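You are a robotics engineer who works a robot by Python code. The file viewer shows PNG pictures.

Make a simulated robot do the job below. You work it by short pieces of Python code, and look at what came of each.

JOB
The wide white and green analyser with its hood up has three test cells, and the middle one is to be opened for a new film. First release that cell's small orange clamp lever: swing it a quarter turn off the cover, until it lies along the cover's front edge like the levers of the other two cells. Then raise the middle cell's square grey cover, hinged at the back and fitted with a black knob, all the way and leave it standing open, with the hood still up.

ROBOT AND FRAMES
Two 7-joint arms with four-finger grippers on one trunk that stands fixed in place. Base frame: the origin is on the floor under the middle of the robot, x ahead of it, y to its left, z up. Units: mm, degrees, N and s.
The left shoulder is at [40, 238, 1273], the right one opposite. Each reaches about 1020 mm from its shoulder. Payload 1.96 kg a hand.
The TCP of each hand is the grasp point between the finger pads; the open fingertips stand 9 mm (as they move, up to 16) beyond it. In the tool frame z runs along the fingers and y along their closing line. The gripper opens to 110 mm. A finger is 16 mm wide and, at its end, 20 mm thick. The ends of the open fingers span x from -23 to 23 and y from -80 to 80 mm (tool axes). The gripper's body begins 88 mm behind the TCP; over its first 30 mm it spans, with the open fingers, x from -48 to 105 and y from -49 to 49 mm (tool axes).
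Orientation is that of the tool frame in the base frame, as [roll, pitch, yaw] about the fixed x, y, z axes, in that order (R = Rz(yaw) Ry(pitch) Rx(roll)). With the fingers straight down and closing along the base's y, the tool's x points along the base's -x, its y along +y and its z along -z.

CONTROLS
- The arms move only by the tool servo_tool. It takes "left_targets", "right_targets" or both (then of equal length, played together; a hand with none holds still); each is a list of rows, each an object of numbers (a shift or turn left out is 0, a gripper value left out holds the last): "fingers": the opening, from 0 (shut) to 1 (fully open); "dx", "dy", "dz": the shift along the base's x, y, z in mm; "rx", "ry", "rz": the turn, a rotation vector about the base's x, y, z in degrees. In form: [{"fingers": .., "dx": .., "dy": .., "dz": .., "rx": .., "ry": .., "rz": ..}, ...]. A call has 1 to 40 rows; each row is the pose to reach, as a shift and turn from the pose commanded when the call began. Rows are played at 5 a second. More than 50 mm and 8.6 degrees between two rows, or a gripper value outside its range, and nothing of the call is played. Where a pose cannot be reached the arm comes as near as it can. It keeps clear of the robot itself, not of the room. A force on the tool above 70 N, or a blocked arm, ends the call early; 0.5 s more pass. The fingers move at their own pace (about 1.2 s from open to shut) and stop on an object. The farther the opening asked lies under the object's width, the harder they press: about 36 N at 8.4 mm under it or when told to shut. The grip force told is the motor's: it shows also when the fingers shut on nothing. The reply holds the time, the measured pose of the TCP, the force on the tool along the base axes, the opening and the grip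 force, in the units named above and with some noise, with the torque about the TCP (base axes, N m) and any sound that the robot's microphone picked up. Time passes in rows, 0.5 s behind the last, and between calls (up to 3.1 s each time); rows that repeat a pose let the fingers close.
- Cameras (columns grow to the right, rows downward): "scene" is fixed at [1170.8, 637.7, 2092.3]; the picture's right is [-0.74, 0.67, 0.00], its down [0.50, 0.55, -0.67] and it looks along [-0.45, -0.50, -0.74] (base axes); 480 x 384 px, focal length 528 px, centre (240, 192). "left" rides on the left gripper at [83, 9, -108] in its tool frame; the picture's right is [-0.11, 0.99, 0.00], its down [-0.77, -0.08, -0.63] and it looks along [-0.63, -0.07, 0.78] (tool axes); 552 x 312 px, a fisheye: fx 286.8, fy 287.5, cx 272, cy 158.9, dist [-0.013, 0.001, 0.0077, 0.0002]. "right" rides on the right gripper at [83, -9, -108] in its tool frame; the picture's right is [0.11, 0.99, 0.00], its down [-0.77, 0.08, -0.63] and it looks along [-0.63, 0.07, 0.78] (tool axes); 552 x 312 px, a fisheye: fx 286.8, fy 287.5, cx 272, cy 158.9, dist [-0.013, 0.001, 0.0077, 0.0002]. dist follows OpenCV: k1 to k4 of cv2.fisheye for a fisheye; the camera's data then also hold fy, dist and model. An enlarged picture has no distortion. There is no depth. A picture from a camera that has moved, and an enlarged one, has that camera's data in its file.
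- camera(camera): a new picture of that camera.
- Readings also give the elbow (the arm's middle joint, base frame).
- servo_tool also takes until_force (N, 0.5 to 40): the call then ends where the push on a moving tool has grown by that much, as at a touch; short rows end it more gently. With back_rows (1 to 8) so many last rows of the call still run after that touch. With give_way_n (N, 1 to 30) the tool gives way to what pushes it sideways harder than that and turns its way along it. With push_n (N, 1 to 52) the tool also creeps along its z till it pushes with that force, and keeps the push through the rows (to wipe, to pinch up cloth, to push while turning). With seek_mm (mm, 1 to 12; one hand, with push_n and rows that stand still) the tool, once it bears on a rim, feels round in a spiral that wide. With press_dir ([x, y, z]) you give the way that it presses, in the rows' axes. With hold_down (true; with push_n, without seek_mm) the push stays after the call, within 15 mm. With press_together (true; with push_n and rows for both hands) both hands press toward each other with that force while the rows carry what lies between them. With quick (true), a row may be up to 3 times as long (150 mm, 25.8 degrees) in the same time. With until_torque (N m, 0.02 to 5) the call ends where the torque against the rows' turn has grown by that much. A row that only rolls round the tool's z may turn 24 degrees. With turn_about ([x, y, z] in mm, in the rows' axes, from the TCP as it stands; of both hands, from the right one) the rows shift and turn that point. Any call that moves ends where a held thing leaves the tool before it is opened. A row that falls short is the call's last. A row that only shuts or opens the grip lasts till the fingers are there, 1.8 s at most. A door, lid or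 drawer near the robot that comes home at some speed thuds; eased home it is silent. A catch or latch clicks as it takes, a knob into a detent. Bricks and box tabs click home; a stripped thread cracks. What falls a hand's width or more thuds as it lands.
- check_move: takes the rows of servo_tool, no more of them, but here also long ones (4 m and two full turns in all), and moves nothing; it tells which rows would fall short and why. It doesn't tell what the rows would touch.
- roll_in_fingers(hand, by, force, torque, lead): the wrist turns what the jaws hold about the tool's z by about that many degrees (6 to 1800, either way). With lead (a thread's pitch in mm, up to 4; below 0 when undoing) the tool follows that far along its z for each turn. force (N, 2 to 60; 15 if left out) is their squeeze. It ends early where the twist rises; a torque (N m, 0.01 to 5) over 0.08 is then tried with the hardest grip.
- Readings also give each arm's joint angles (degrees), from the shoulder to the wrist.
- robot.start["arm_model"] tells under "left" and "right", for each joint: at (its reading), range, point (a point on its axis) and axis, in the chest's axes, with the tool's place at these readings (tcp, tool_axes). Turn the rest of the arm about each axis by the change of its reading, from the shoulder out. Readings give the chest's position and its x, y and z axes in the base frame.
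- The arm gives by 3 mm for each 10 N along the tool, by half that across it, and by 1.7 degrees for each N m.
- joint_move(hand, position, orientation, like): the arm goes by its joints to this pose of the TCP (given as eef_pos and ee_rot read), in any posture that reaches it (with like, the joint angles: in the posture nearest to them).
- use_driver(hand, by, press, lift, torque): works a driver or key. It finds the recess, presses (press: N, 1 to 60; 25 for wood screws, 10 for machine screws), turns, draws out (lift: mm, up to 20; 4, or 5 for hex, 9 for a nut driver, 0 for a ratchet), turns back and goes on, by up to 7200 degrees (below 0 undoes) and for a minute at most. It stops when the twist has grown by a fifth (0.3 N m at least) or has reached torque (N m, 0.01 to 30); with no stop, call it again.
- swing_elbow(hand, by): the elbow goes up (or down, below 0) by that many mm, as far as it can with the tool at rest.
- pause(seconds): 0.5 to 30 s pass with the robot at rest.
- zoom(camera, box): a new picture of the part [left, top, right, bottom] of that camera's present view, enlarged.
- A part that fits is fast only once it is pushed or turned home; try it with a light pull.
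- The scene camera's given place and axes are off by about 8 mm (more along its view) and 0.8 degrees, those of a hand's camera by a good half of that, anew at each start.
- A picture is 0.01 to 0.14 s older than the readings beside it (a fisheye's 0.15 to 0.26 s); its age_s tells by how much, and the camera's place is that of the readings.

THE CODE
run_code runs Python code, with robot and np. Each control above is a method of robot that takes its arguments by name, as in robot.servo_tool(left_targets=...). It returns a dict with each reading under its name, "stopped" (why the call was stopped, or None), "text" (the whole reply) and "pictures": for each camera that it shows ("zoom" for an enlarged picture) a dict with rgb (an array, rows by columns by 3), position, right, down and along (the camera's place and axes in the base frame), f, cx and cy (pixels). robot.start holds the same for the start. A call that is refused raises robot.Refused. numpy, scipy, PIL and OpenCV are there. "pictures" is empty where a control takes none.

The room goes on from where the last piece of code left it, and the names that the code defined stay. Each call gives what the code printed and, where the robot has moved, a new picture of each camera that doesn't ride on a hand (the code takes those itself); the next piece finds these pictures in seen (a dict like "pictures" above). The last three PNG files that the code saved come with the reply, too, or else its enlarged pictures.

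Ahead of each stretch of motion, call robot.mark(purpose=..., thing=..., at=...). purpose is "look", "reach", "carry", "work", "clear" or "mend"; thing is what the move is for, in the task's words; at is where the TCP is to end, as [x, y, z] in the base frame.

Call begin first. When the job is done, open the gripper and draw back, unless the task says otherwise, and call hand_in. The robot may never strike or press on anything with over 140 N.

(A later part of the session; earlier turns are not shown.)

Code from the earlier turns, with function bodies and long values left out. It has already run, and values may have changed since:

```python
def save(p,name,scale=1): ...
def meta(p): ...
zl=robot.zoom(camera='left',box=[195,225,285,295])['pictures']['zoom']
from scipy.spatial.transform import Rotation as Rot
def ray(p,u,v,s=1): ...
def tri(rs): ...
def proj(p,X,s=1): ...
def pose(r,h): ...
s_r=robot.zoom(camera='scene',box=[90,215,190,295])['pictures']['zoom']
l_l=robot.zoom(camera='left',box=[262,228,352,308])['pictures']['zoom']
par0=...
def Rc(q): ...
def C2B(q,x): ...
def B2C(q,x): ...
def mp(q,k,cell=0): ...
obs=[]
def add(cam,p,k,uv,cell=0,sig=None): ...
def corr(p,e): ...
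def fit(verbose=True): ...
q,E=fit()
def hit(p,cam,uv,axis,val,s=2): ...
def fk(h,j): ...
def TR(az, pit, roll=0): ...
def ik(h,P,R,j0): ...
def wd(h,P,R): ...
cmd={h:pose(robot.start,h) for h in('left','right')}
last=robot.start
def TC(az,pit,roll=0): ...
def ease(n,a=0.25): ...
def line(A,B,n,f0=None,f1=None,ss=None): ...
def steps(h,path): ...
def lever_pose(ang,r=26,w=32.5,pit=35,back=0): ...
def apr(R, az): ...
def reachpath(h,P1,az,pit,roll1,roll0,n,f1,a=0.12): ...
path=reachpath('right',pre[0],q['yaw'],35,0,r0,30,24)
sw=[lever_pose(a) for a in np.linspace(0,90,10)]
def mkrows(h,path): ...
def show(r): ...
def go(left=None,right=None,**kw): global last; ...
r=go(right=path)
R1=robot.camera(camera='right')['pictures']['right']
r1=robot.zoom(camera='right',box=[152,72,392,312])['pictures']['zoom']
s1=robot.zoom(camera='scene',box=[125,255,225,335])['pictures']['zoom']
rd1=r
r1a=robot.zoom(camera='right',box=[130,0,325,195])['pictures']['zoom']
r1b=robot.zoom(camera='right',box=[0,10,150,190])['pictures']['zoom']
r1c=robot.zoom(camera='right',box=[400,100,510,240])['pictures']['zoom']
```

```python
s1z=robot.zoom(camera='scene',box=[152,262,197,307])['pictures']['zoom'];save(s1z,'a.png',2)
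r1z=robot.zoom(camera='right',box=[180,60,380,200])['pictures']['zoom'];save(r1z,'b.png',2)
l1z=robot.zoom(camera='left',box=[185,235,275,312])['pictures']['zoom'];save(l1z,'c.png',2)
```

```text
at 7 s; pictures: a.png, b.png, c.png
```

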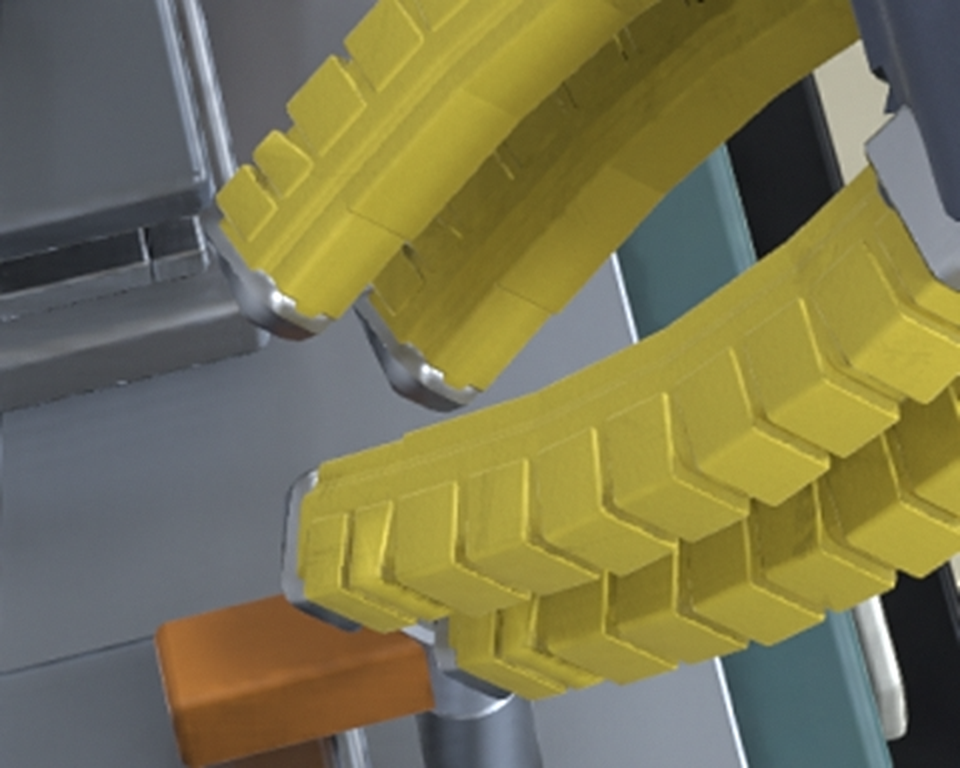

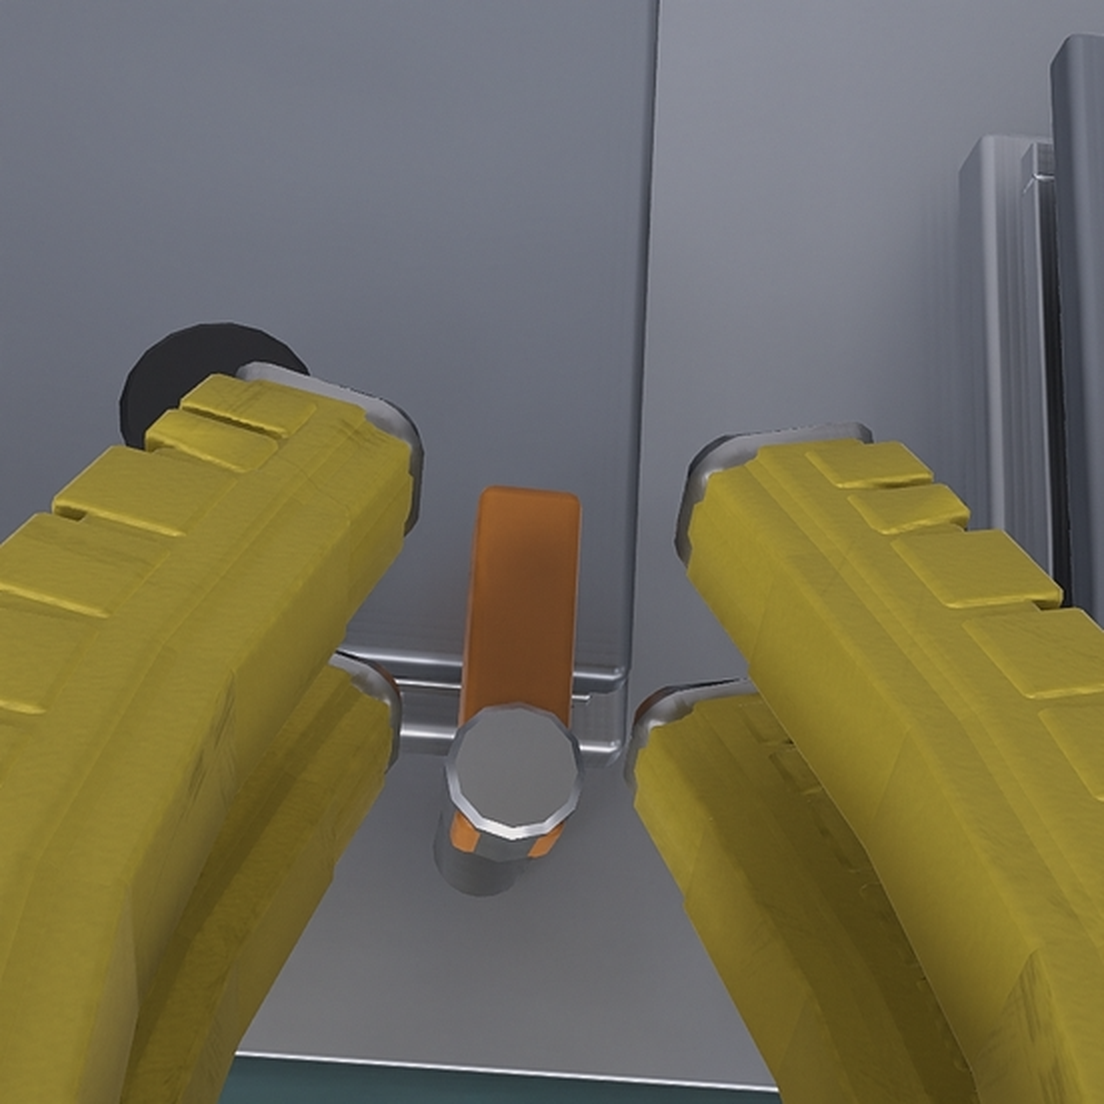

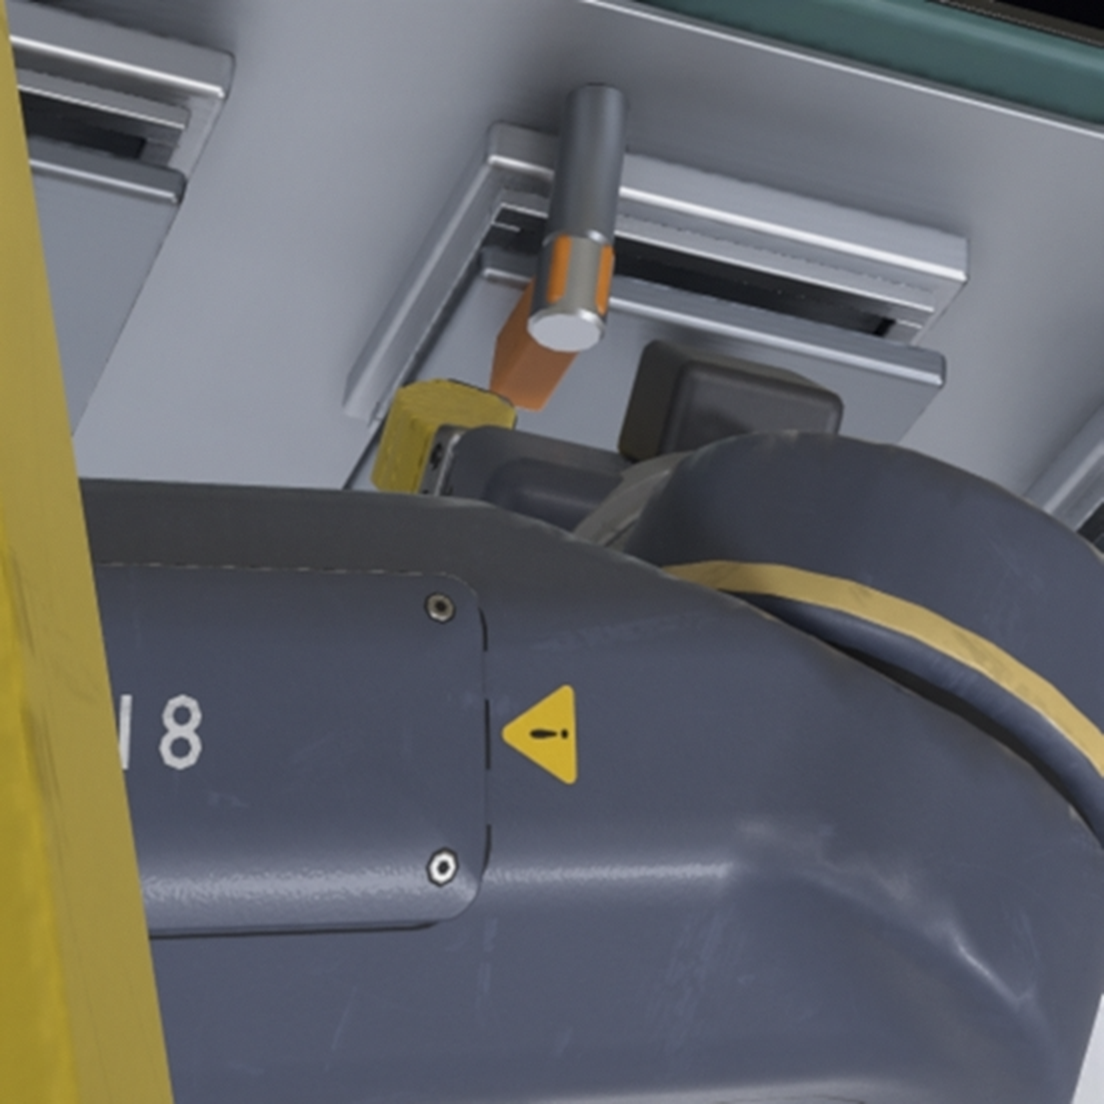

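```python
for k,uv in dict(post=(833,967),ltR=(891,717),ltL=(805,710),cFL=(172,810),cFR=(933,880),cBL=(301,165),cBR=(962,244),hL=(444,115),hR=(854,165),bFR=(927,948),bFL=(205,888)).items(): add('right',r1a,k,uv,0,2 if k=='post' else 4)
for k,uv in dict(post=(507,842),knob=(339,597),cFR=(724,792),cBR=(864,333),cFL=(123,737),cBL=(352,272),bFR=(820,850),bFL=(256,799),loB=(298,799),loF=(278,859),hL=(500,241),hR=(820,281)).items(): add('right',r1b,k,uv,1,2 if k in('post','knob') else 4)
for k,uv in dict(post=(808,649),knob=(450,261),cFR=(726,527),loB=(474,576),loF=(487,677)).items(): add('right',r1c,k,uv,-1,2.5 if k in('post','knob') else 5)
add('right',r1c,'dFR',(903,977),sig=2.5)
P1,R1_=pose(rd1,'right')
def addtool(cam,p,PR,name,x,sy,uv,sig):
    obs.append((cam,p,(lambda q,PR=PR,name=name,x=x,sy=sy:PR[0]+PR[1]@np.array([x,sy*q[name+'y'],q[name+'z']])),np.array(uv,float),sig,name))
for n,x,l,r_,sl,sr in [('A',23,(215,375),(902,442),(301,584),(217,200)),('B',23,(291,437),(836,486),(348,513),(277,206)),('C',23.2,(186,535),(950,607),(457,482),(366,105)),('Dd',23.2,(54,499),(1062,591),(457,562),(333,55)),('T',15,(410,505),(692,535),None,(312,315)),('T',-15,(388,745),(637,780),None,(465,387)),('A',-23,None,None,(533,699),None),('A',7,None,None,(383,632),None)]:
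    par0[n+'y']=25;par0[n+'z']=0
    for cam,p,sy,uv in(('right',r1z,-1,l),('right',r1z,1,r_),('scene',s1z,-1,sl),('scene',s1z,1,sr)):
        if uv: addtool(cam,p,(P1,R1_),n,x,sy,uv,8 if n=='T' else 4)
q_old=dict(q);q,E=fit()
print(mp(q,'post'),mp(q,'knob'),B2C(q,P1))
def hit_tool(p,cam,PR,uv,x):
    o,d=ray(corr(p,E[cam]),*uv,2);o=(o-PR[0])@PR[1];d=d@PR[1];return o+d*(x-o[0])/d[0]
for uv,x in[((245,363),21),((385,400),21),((423,450),17),((868,425),21),((720,436),21),((680,500),15)]: print(uv,hit_tool(r1z,'right',(P1,R1_),uv,x))
for uv in[(243,410),(218,470),(190,570),(873,430),(897,485)]: print(uv,hit_tool(R1,'right',(P1,R1_),uv,24))
print('knob dia',hit(r1a,'right',(470,630),2,24),hit(r1a,'right',(565,556),2,24))
print('knob low', hit(zl,'left',(548,593),0,q['ku']-12),hit(zl,'left',(545,632),0,q['ku']-12))
print('cover low',hit(zl,'left',(818,540),0,-1),'lever low',hit(l_l,'left',(517,529),0,q['pu']-6),'frame',hit(zl,'left',(808,497),0,3.5),hit(zl,'left',(770,507),0,8))
```

```text
{'ox': '889.6±0.6', 'oy': '87.6±0.2', 'oz': '1033.8±0.6', 'yaw': '-26.5±0.1', 'D': '120.8±0.4', 'W': '117.0±0.4', 'pitch': '189.7±0.3', 'pu': '-20.7±0.3', 'pv': '-42.0±0.2', 'pw': '21.8±0.3', 'ku': '23.6±0.3', 'kw': '24.8±0.3', 'll': '39.1±0.2', 'lw': '5.9±0.2', 'lt': '19.7±0.3', 'hu': '141.7±0.5', 'hv': '38.4±0.3', 'hw': '-6.1±0.4', 'bu': '-4.2±0.4', 'bv': '62.0±0.2', 'bw': '-27.3±0.4', 'du': '-56.0±0.4', 'dv': '308.2±0.5', 'dw': '-40.1±0.4', 'dub': '322.0±1.8', 'fy': '71.4±0.9', 'fz': '4.7±1.3', 'br': '245.3±0.6', 'bh': '45.7±4.5', 'ba': '-27.8±0.2', 'Ay': '31.2±0.3', 'Az': '12.1±0.8', 'By': '23.8±0.3', 'Bz': '2.8±0.8', 'Cy': '29.7±0.2', 'Cz': '-14.2±0.8', 'Ddy': '40.1±0.3', 'Ddz': '-11.0±0.8', 'Ty': '13.0±0.4', 'Tz': '6.4±1.0'}
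{'scene': array([ -0.13,  -3.98, -13.94,   0.94,   0.4 ,   0.77]), 'left': array([-0.51, -2.79,  5.27,  0.25, -0.09,  0.25]), 'right': array([-3.19, -0.31, -0.09, -0.78,  0.05,  0.01])} rms 0.5493276990696259
[('right', 'knob-1', array([-2.16, -0.03])), ('scene', 'A', array([0.92, 3.19]))]
[ 852.35   59.27 1055.59] [ 910.67   77.12 1058.61] [-23.75 -39.71  68.3 ]
(245, 363) [ 21.   -29.77  18.94]
(385, 400) [ 21.   -16.29  14.35]
(423, 450) [ 17.   -12.42  12.89]
(868, 425) [21.   30.31 18.86]
(720, 436) [21.   15.11 13.72]
(680, 500) [15.   12.24 11.62]
(243, 410) [ 24.   -48.75 -59.43]
(218, 470) [ 24.   -48.68 -70.11]
(190, 570) [ 24.   -47.41 -84.93]
(873, 430) [ 24.    49.29 -55.32]
(897, 485) [ 24.    49.34 -66.63]
knob dia [23.29 12.67 24.  ] [36.4   0.84 24.  ]
knob low [11.56 -3.87 14.16] [11.56 -3.61 23.6 ]
cover low [-1.   57.39 -7.06] lever low [-26.66 187.37   2.77] frame [  3.5  56.2 -20.5] [  8.    48.21 -18.36]
at 7 s; pictures: none, as the robot has not moved
```

```python
cmd['right']=(P1,cmd['right'][1])
g=lever_pose(0,w=33)
robot.mark(purpose='reach',thing="the middle cell's orange clamp lever",at=[round(float(x),1) for x in g[0]])
path=line(cmd['right'],g,7,20,20)+[(g[0],g[1],7)]
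r=go(right=path)
r2=robot.zoom(camera='right',box=[180,70,380,240])['pictures']['zoom'];save(r2,'b.png',2)
s2=robot.zoom(camera='scene',box=[125,265,205,330])['pictures']['zoom'];save(s2,'c.png',2)
for k in ('post','ltR','ltL','knob'): print(k,proj(corr(r2,E['right']),mp(q,k),2))
```

```text
t 9.2 stopped None
left cell [-568.93 -163.04  300.1 ] err [-0.2  0.   0. ] [0. 0. 0.] Fcell [-0.81 -0.4  -0.4 ] Tcell [0.   0.   0.02] w 109.9 0.0 j [112.1, 41.0, -58.1, 131.0, -99.6, 142.0, -127.9]
right cell [  4.33 -41.35  32.8 ] err [-0.61  1.03 -0.2 ] [0.04 0.09 0.21] Fcell [-2.06  0.09  1.8 ] Tcell [-0.03  0.04  0.02] w 13.3 20.1 j [92.0, -14.8, -117.5, 36.7, -146.7, 81.5, 70.1]
["right joints allow a turn about the tool's z of: [100.0, -250.0]"]
post [505.39 815.89]
ltR [582.35 450.44]
ltL [470.38 440.36]
knob [122.06 342.98]
at 9 s; pictures: scene, b.png, c.png
```

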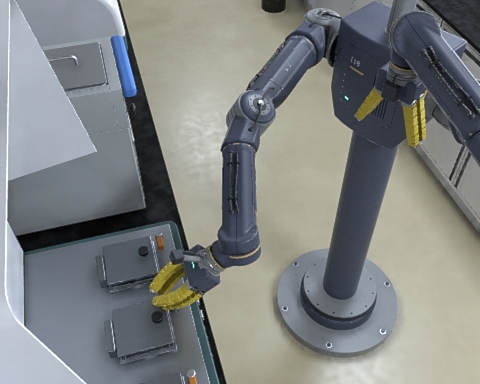

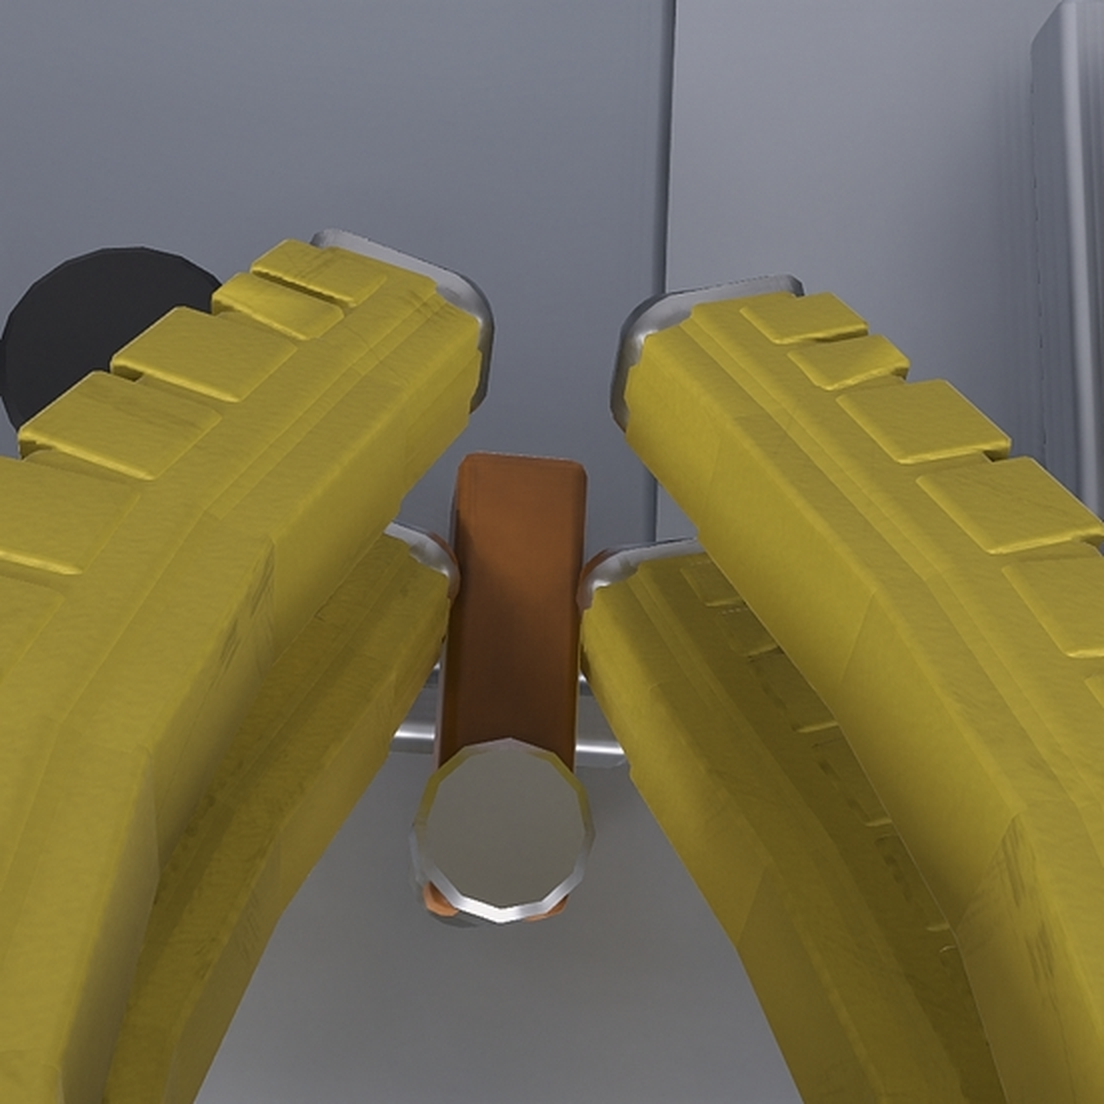

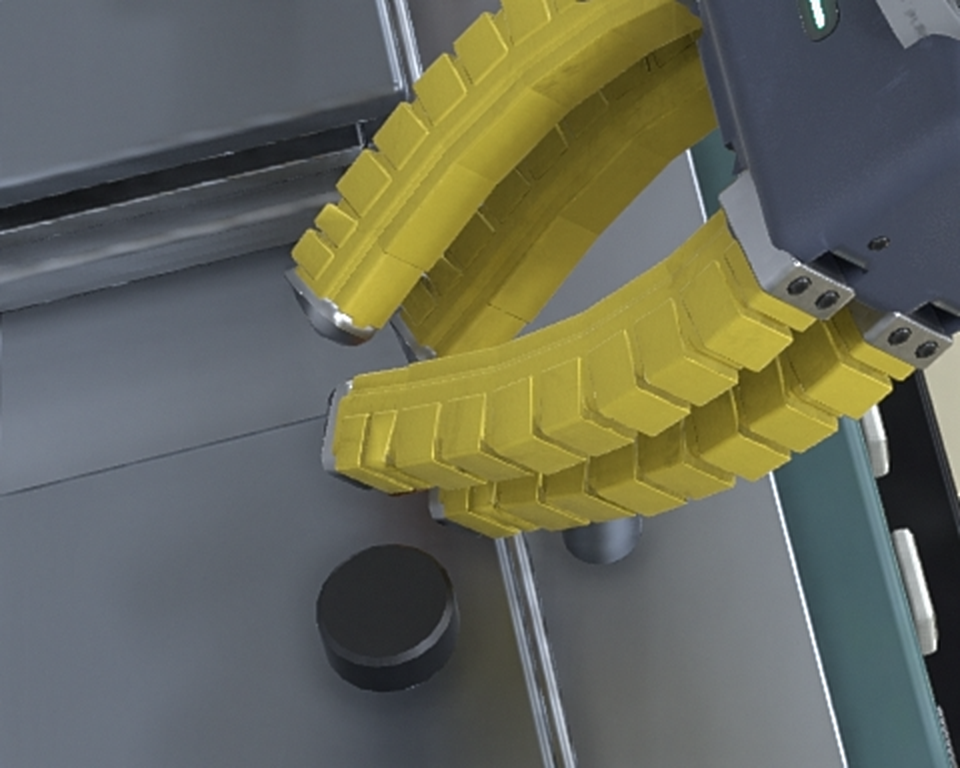

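```python
sw=[lever_pose(90*s,w=33) for s in ease(16,0.25)]
print(steps('right',sw));chk=robot.check_move(right_targets=mkrows('right',sw))['text'];print(chk)
if 'every row' in chk:
    robot.mark(purpose='work',thing="the middle cell's orange clamp lever",at=[round(float(x),1) for x in sw[-1][0]])
    r=go(right=sw,until_force=18)
    r3=robot.zoom(camera='right',box=[150,50,400,290])['pictures']['zoom'];save(r3,'a.png',2)
    s3=robot.zoom(camera='scene',box=[125,265,215,345])['pictures']['zoom'];save(s3,'b.png',2)
    l3=robot.zoom(camera='left',box=[195,225,285,295])['pictures']['zoom'];save(l3,'c.png',2)
    for k in ('post','loB','loF','knob'): print(k,proj(corr(r3,E['right']),mp(q,k),2),proj(corr(s3,E['scene']),mp(q,k),2),proj(corr(l3,E['left']),mp(q,k),2))
```

```text
(np.float64(3.400962719967479), np.float64(7.500000000000006))
every row is in reach
t 12.8 stopped None
left cell [-568.8  -163.08  300.1 ] err [-0.1 -0.1  0. ] [0. 0. 0.] Fcell [0.45 0.67 0.1 ] Tcell [-0.01 -0.05  0.  ] w 109.9 0.1 j [112.2, 41.0, -58.1, 131.0, -99.6, 142.0, -127.9]
right cell [-20.24 -14.72  34.5 ] err [0.95 0.96 1.5 ] [ 0.14 -0.39 -0.1 ] Fcell [ 3.13 -0.9   3.1 ] Tcell [-0.06  0.04 -0.03] w 13.3 20.1 j [83.3, 6.3, -87.0, 41.3, -72.0, 47.2, -58.7]
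["right joints allow a turn about the tool's z of: [260.0, -110.0]"]
post [546.55 682.5 ] [507.99 300.07] [430.75 516.27]
loB [601.24 413.03] [516.47 450.01] [590.09 560.01]
loF [518.89 405.84] [566.38 437.36] [608.56 533.56]
knob [873.08 404.77] [354.23 490.72] [542.84 665.53]
at 13 s; pictures: scene, a.png, b.png, c.png
```

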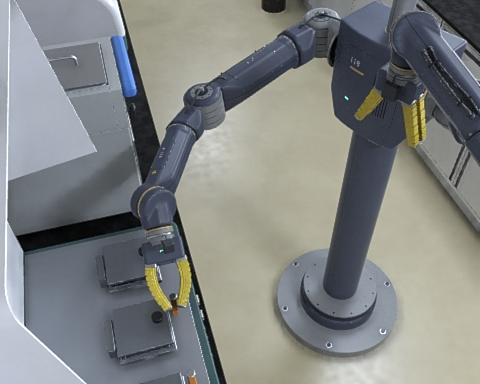

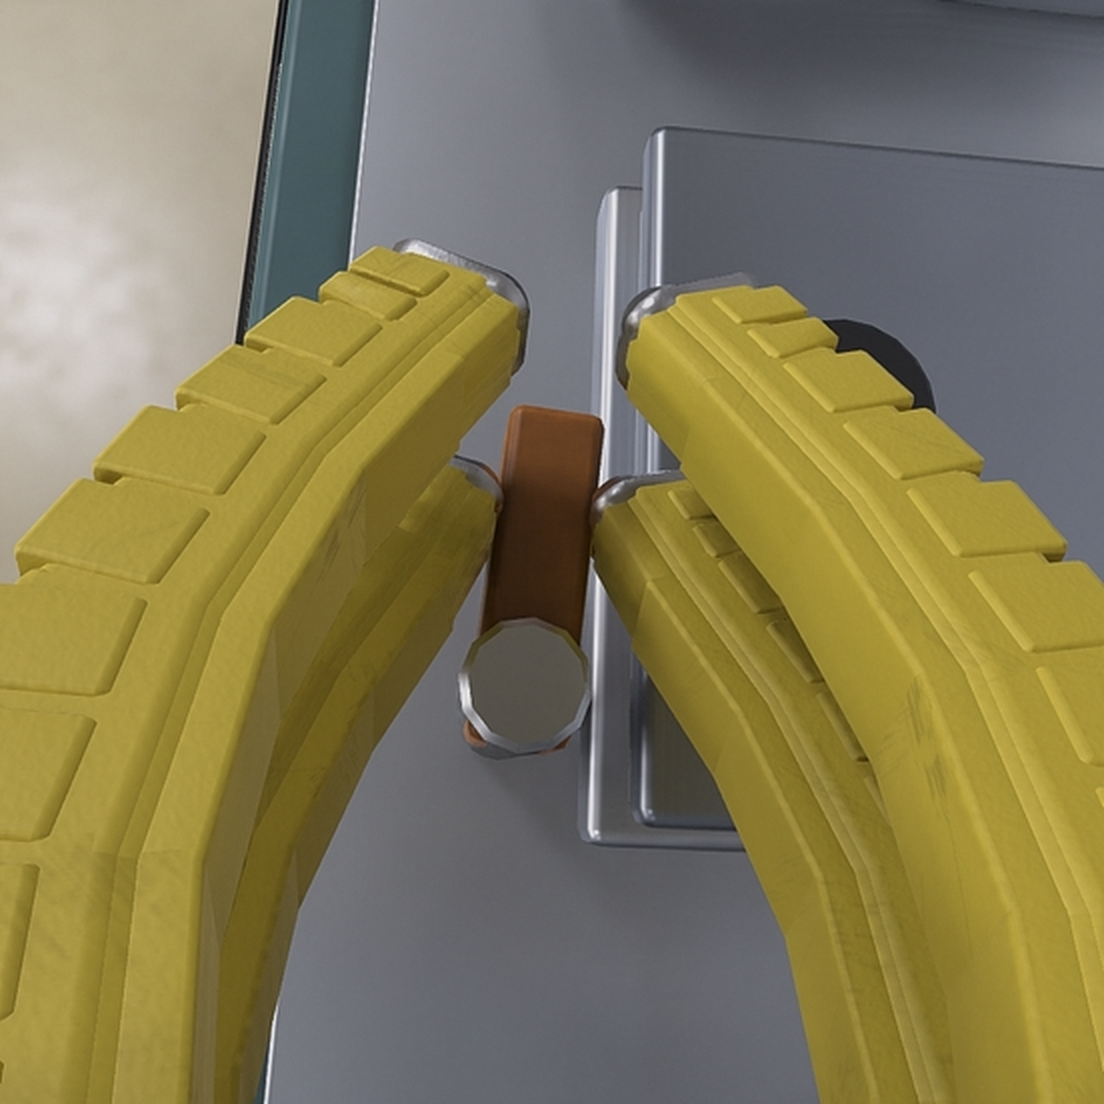

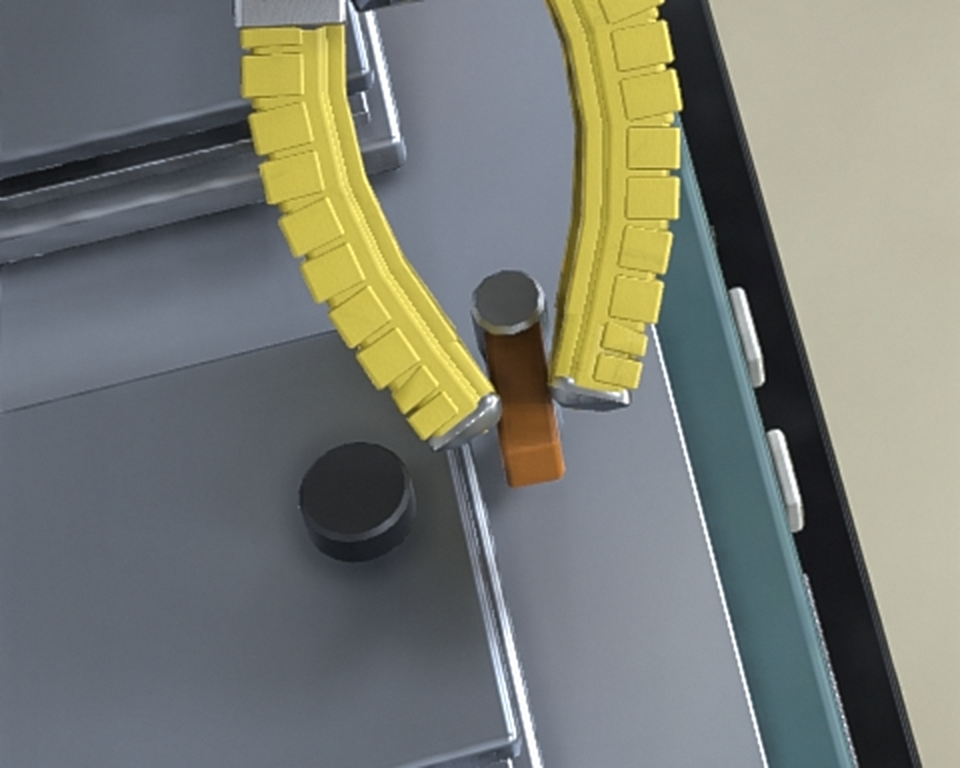

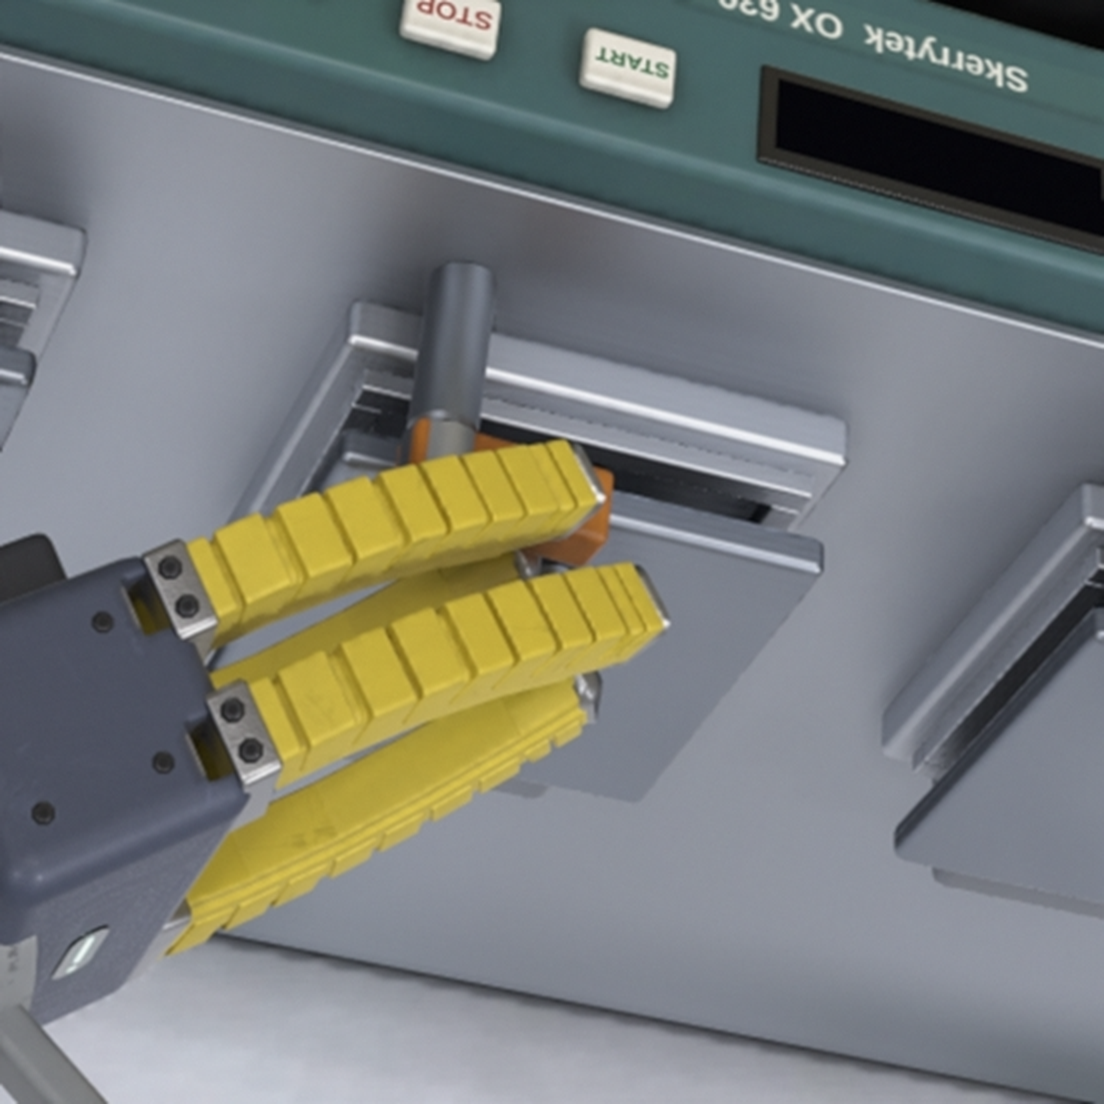

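```python
def ang(a,b): return np.degrees(np.arctan2(b[1]-a[1],b[0]-a[0]))
po=hit(r3,'right',(524,680),2,21.8);tp=hit(r3,'right',(558,411),2,19.7)
e0=hit(r3,'right',(648,815),2,0);e1=hit(r3,'right',(656,131),2,0)
print(po,tp,ang(po,tp),ang(e0,e1))
po=hit(s3,'scene',(508,298),2,21.8);tp=hit(s3,'scene',(531,446),2,19.7);tb=hit(s3,'scene',(537,483),2,2.7);print(po,tp,tb,ang(po,tp),ang(po,tb))
po=hit(s_r,'scene',(656,181),2,21.8);tp=hit(s_r,'scene',(683.5,298.5),2,19.7);tb=hit(s_r,'scene',(690,338),2,2.7);print(po,tp,tb,ang(po,tp),ang(po,tb))
```

```text
[-23.65 -41.88  21.8 ] [-20.96  -3.2   19.7 ] 86.01645589292184 91.06102641145858
[-20.81 -42.63  21.8 ] [-18.22  -3.1   19.7 ] [-18.05  -3.12   2.7 ] 86.25276434629482 85.99876847015167
[ -20.87 -231.57   21.8 ] [ -20.9  -193.03   19.7 ] [ -20.67 -193.04    2.7 ] 90.04578484634862 89.70116696642735
at 13 s; pictures: none, as the robot has not moved
```

```python
e=(cmd['right'][0]+Rc(q)@np.array([-2.2,0,0]),cmd['right'][1])
robot.mark(purpose='work',thing="the middle cell's orange clamp lever",at=[round(float(x),1) for x in e[0]])
r=go(right=line(cmd['right'],e,2),until_force=12)
s4=robot.zoom(camera='scene',box=[125,265,215,345])['pictures']['zoom'];save(s4,'b.png',2)
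r4=robot.zoom(camera='right',box=[150,50,400,290])['pictures']['zoom'];save(r4,'a.png',2)
```

```text
t 13.4 stopped None
left cell [-568.57 -162.86  300.1 ] err [0.2 0.  0. ] [0. 0. 0.] Fcell [-0.05 -0.58  0.9 ] Tcell [-0.01 -0.03  0.01] w 109.9 0.2 j [112.2, 41.0, -58.1, 131.0, -99.6, 142.0, -127.9]
right cell [-20.64 -15.03  34.7 ] err [ 2.42 -0.12  1.7 ] [ 0.05 -0.34  0.3 ] Fcell [ 6.17 -0.05  2.9 ] Tcell [ 0.02 -0.22  0.07] w 12.8 20.1 j [83.3, 6.3, -86.9, 41.2, -71.9, 47.7, -59.6]
["right joints allow a turn about the tool's z of: [260.0, -110.0]"]
at 13 s; pictures: scene, b.png, a.png
```

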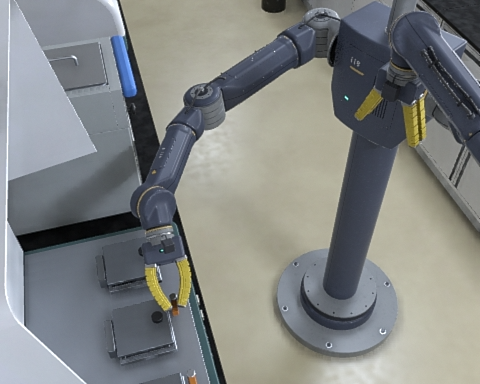

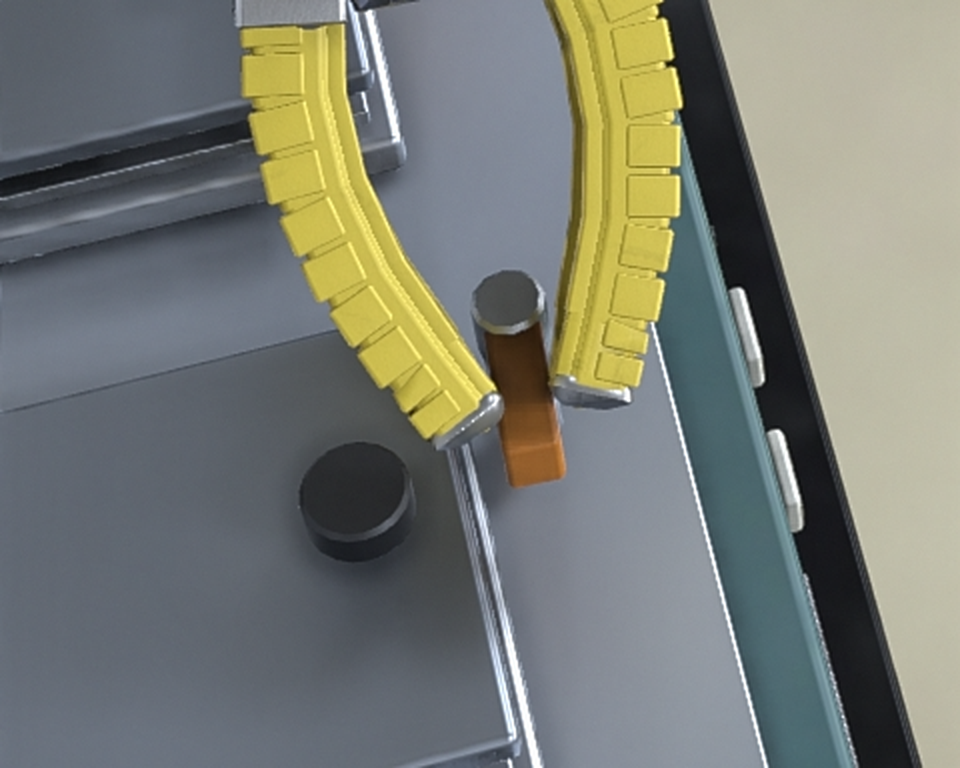

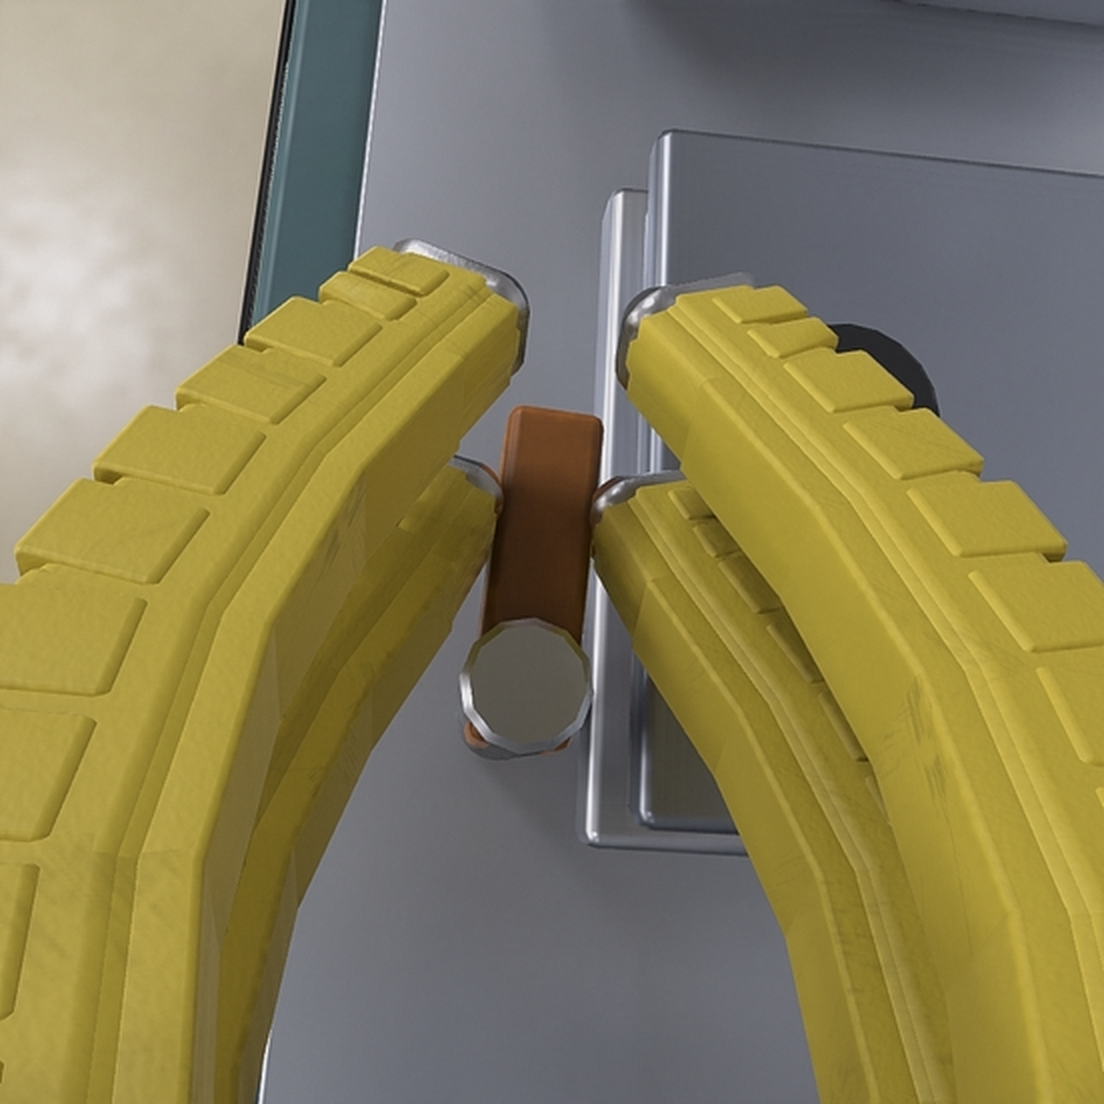

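```python
e=lever_pose(95,r=26.5,w=33.5)
path=line(cmd['right'],e,3)
chk=robot.check_move(right_targets=mkrows('right',path))['text'];print(chk,wd('right',*e))
if 'every row' in chk:
    robot.mark(purpose='work',thing="the middle cell's orange clamp lever",at=[round(float(x),1) for x in e[0]])
    r=go(right=path,until_force=12)
    s4=robot.zoom(camera='scene',box=[150,285,200,325])['pictures']['zoom'];save(s4,'b.png',2)
    r4=robot.zoom(camera='right',box=[150,50,400,290])['pictures']['zoom'];save(r4,'a.png',2)
    for k in ('post','loB','loF'): print(k,proj(corr(s4,E['scene']),mp(q,k),2),proj(corr(s4,E['scene']),mp(q,k)-[0,0,17],2))
```

```text
every row is in reach 771.7613812904381
t 14.4 stopped None
left cell [-568.57 -162.86  300.  ] err [ 0.2  0.  -0.1] [0. 0. 0.] Fcell [-0.18  0.36 -0.6 ] Tcell [-0.01 -0.    0.01] w 109.9 0.0 j [112.2, 41.0, -58.1, 131.0, -99.6, 142.0, -127.9]
right cell [-22.48 -15.61  34.7 ] err [ 0.44 -0.23  1.2 ] [ 0.19 -0.32 -0.52] Fcell [5.81 0.44 0.9 ] Tcell [-0.05 -0.   -0.09] w 13.2 20.3 j [82.9, 4.0, -84.7, 34.7, -69.6, 54.7, -70.7]
["right joints allow a turn about the tool's z of: [250.0, -100.0]"]
post [439.48 215.64] [453.17 290.94]
loB [456.44 515.51] [470.24 589.27]
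loF [556.26 490.21] [568.99 564.1 ]
at 14 s; pictures: scene, b.png, a.png
```

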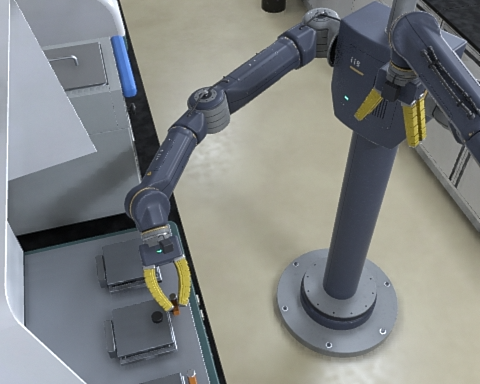

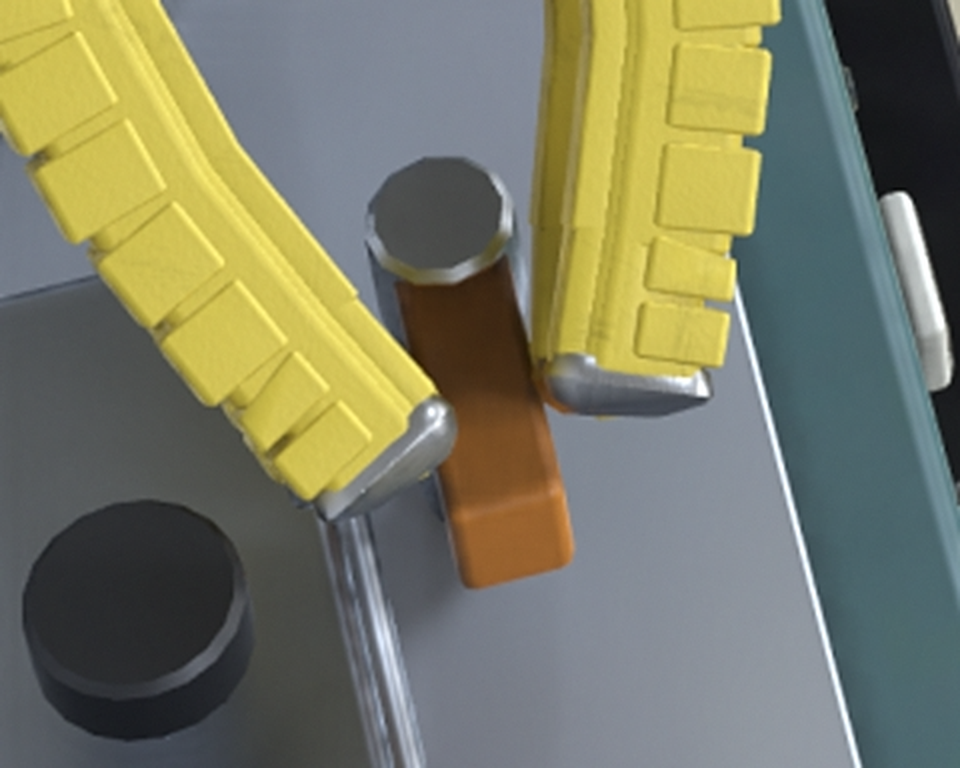

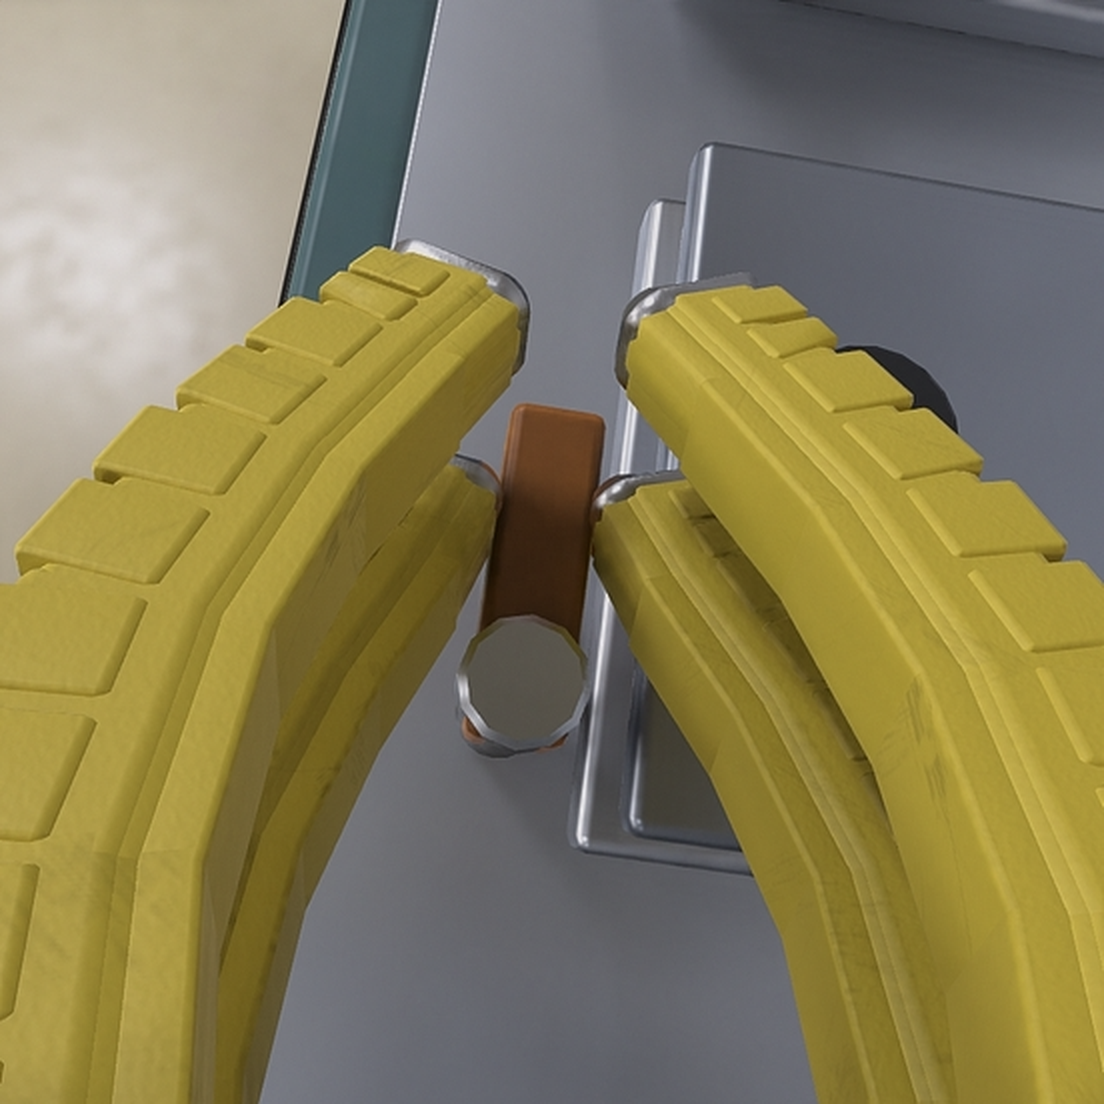

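```python
from scipy.spatial import cKDTree
def boxpts(lo,hi,s=4):
    g=[np.linspace(a,b,max(2,int((b-a)/s)+1)) for a,b in zip(lo,hi)];G=np.stack(np.meshgrid(*g,indexing='ij'),-1).reshape(-1,3)
    return G[((np.isclose(G,lo))|(np.isclose(G,hi))).any(1)]
def cyl(c,r,z0,z1,s=3):
    a=np.linspace(0,2*np.pi,int(2*np.pi*r/s)+2);o=[np.c_[c[0]+r*np.cos(a),c[1]+r*np.sin(a),np.full(len(a),z)] for z in np.linspace(z0,z1,int((z1-z0)/s)+2)]
    o+=[np.c_[c[0]+k*r*np.cos(a),c[1]+k*r*np.sin(a),np.full(len(a),z1)] for k in(.3,.65)];return np.vstack(o)
OUT=np.array([(23,-85),(27,-60),(26,-35),(21,-14),(13,6.4),(12.4,11.5),(15,14),(30.3,19),(33,10),(40,-11),(46,-35),(49,-60),(47.5,-85)],float)
def fingers(op):
    o=np.vstack([np.linspace(a,b,int(np.linalg.norm(a-b)/3)+2) for a,b in zip(OUT,OUT[1:])]);o[:,0]+=(op-25)/2*((o[:,1]+88)/97)**1.6
    return np.vstack([np.c_[np.full(len(o),x),sy*o[:,0],o[:,1]] for x in(-23,-19,-15,-11,-7,7,11,15,19,23) for sy in(-1,1)])
def body(h):
    cy=9 if h=='left' else -9
    return np.vstack([boxpts((-32,-49,-150),(32,49,-85),6),boxpts((-48,-22,-140),(-30,22,-92),6),boxpts((30,cy-28,-150),(105,cy+28,-88),6),cyl((0,0),45,-200,-150,7),cyl((0,0),62,-280,-180,8)])
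BODY={h:body(h) for h in('left','right')}
def cloud(h,PR,op): return B2C(q,PR[0]+np.vstack([fingers(op),BODY[h]])@PR[1].T)
HG=np.array([121.,0,-7])
def cov(x,phi,H=None):
    H=HG if H is None else H
    return H+(np.asarray(x,float)-H)@Rot.from_euler('y',phi,degrees=True).as_matrix().T
PLATE=boxpts((-1,-59.5,-8),(121.5,59.5,0),2);KNOB=cyl((q['ku'],0),12.3,13,25,2)
FIX=np.vstack([cyl((q['pu'],q['pv']),8,-40,22,2),boxpts((q['pu']-6,q['pv'],2.5),(q['pu']+6,q['pv']+39.5,20),2),boxpts((3,-56,-27),(116,56,-8),3),boxpts((123,-39,-40),(142,39,-6),3)])
OTH=np.vstack([np.vstack([FIX,PLATE,KNOB])+[0,s*q['pitch'],0] for s in(-1,1)]+[boxpts((-70,-320,-45),(322,320,-40),8),boxpts((70,-322,215),(322,-314,500),10),boxpts((70,314,215),(322,322,500),10)])
TF=cKDTree(np.vstack([FIX,OTH]))
def dmin(T,c): return round(float(T.query(c)[0].min()),1)
def knob_pose(phi,pit,H=None,az=0):
    R=TC(az,pit);return C2B(q,cov([q['ku'],0,19],phi,H))-R@np.array([-15,0,7.]),R
def push_pose(phi,rho,v,az,pit,roll,gap=0,H=None):
    R=TC(az,pit,roll);f=fingers(4)@R.T@Rc(q);n=Rot.from_euler('y',phi,degrees=True).apply([0,0,1.])
    f=f[fingers(4)[:,2]>-5];c=f[np.argmax(f@n)]
    return C2B(q,cov([121-rho,v,-8-gap],phi,H)-c),R
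Lup=knob_pose(48,39);print('left wd',wd('left',*Lup),wd('left',*knob_pose(0,25)),dmin(TF,cloud('left',knob_pose(0,25),42)),dmin(cKDTree(PLATE),cloud('left',knob_pose(0,25),30)),dmin(cKDTree(cov(PLATE,48)),cloud('left',Lup,25)))
TL=cKDTree(cloud('left',Lup,40));jr=np.array(last['right_joint angles']);print(last['right_elbow'])
for az in(30,40,50):
  for pit in(15,25):
    for roll in(0,25,45):
        p=push_pose(48,103,-40,az,pit,roll);c=cloud('right',p,4);j=jr;m=999
        for w in line(cmd['right'],p,6,ss=np.linspace(1/6,1,6)): j,e=ik('right',w[0],w[1],j);m=min(m,j[5])
        print(az,pit,roll,B2C(q,p[0]).round(0),'fix',dmin(TF,c),'left',dmin(TL,c),'wd',round(wd('right',*p)),j.round(0),round(m),'end wd',[round(wd('right',*push_pose(f,90,-40,az,pit,roll))) for f in(95,105,115)])
```

```text
left wd 769.3702176084029 697.6019921834807 5.6 6.7 7.1
[480.4, -234.0, 1219.6]
30 15 0 [ 21. -37.  52.] fix 13.1 left 1.5 wd 700 [ 104.   -9. -147.   64. -164.   52.  118.] 26 end wd [749, 766, 777]
30 15 25 [ 32. -59.  46.] fix 20.6 left 18.1 wd 692 [ 104.   -7. -147.   66. -164.   52.  142.] 23 end wd [752, 763, 774]
30 15 45 [ 27. -50.  46.] fix 19.4 left 18.1 wd 695 [ 104.   -8. -147.   65. -164.   52.  162.] 20 end wd [754, 765, 776]
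30 25 0 [ 19. -38.  56.] fix 18.5 left 0.6 wd 704 [  94.    3. -114.   64. -164.   59.   79.] 27 end wd [754, 765, 792]
30 25 25 [ 29. -60.  51.] fix 26.4 left 18.1 wd 694 [  96.    5. -118.   67. -164.   57.  109.] 25 end wd [759, 770, 781]
30 25 45 [ 24. -52.  51.] fix 21.4 left 9.5 wd 697 [ 104.   -3. -137.   66. -154.   49.  146.] 23 end wd [763, 774, 785]
40 15 0 [ 21. -42.  52.] fix 12.4 left 2.7 wd 687 [ 106.   -7. -147.   65. -164.   40.  120.] 23 end wd [739, 757, 769]
40 15 25 [ 18. -34.  61.] fix 24.4 left 13.0 wd 689 [ 106.   -7. -147.   65. -164.   40.  145.] 21 end wd [741, 752, 764]
40 15 45 [ 29. -54.  46.] fix 19.9 left 18.1 wd 686 [ 105.   -5. -147.   65. -164.   39.  164.] 19 end wd [742, 754, 765]
40 25 0 [ 27. -22.  47.] fix 12.1 left 0.9 wd 714 [  88.    5. -103.   61. -164.   48.   67.] 27 end wd [745, 757, 785]
40 25 25 [ 17. -35.  65.] fix 28.5 left 5.2 wd 696 [  91.    8. -105.   67. -164.   50.   95.] 25 end wd [748, 760, 772]
40 25 45 [ 26. -56.  51.] fix 24.3 left 15.4 wd 688 [  94.    9. -113.   69. -164.   47.  124.] 22 end wd [752, 764, 775]
50 15 0 [ 22. -47.  52.] fix 9.8 left 17.7 wd 685 [  68.   12.  -65.   66. -164.   37.   29.] 22 end wd [740, 758, 770]
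50 15 25 [ 17. -40.  61.] fix 26.6 left 18.1 wd 685 [  72.   12.  -71.   66. -164.   37.   61.] 19 end wd [739, 752, 764]
50 15 45 [ 32. -58.  46.] fix 14.8 left 18.1 wd 686 [  98.    8. -131.   69.    5.  -35.    5.] -35 end wd [740, 752, 764]
50 25 0 [ 25. -27.  47.] fix 10.3 left 0.5 wd 709 [  80.   10.  -86.   62. -159.   41.   45.] 23 end wd [745, 757, 785]
50 25 25 [ 17. -41.  65.] fix 29.4 left 15.1 wd 691 [  78.   12.  -80.   68. -161.   47.   65.] 21 end wd [747, 759, 771]
50 25 45 [ 30. -60.  51.] fix 24.3 left 15.0 wd 689 [ 107.    1. -147.   68.   13.  -23.   10.] -23 end wd [750, 762, 774]
at 14 s; pictures: none, as the robot has not moved
```

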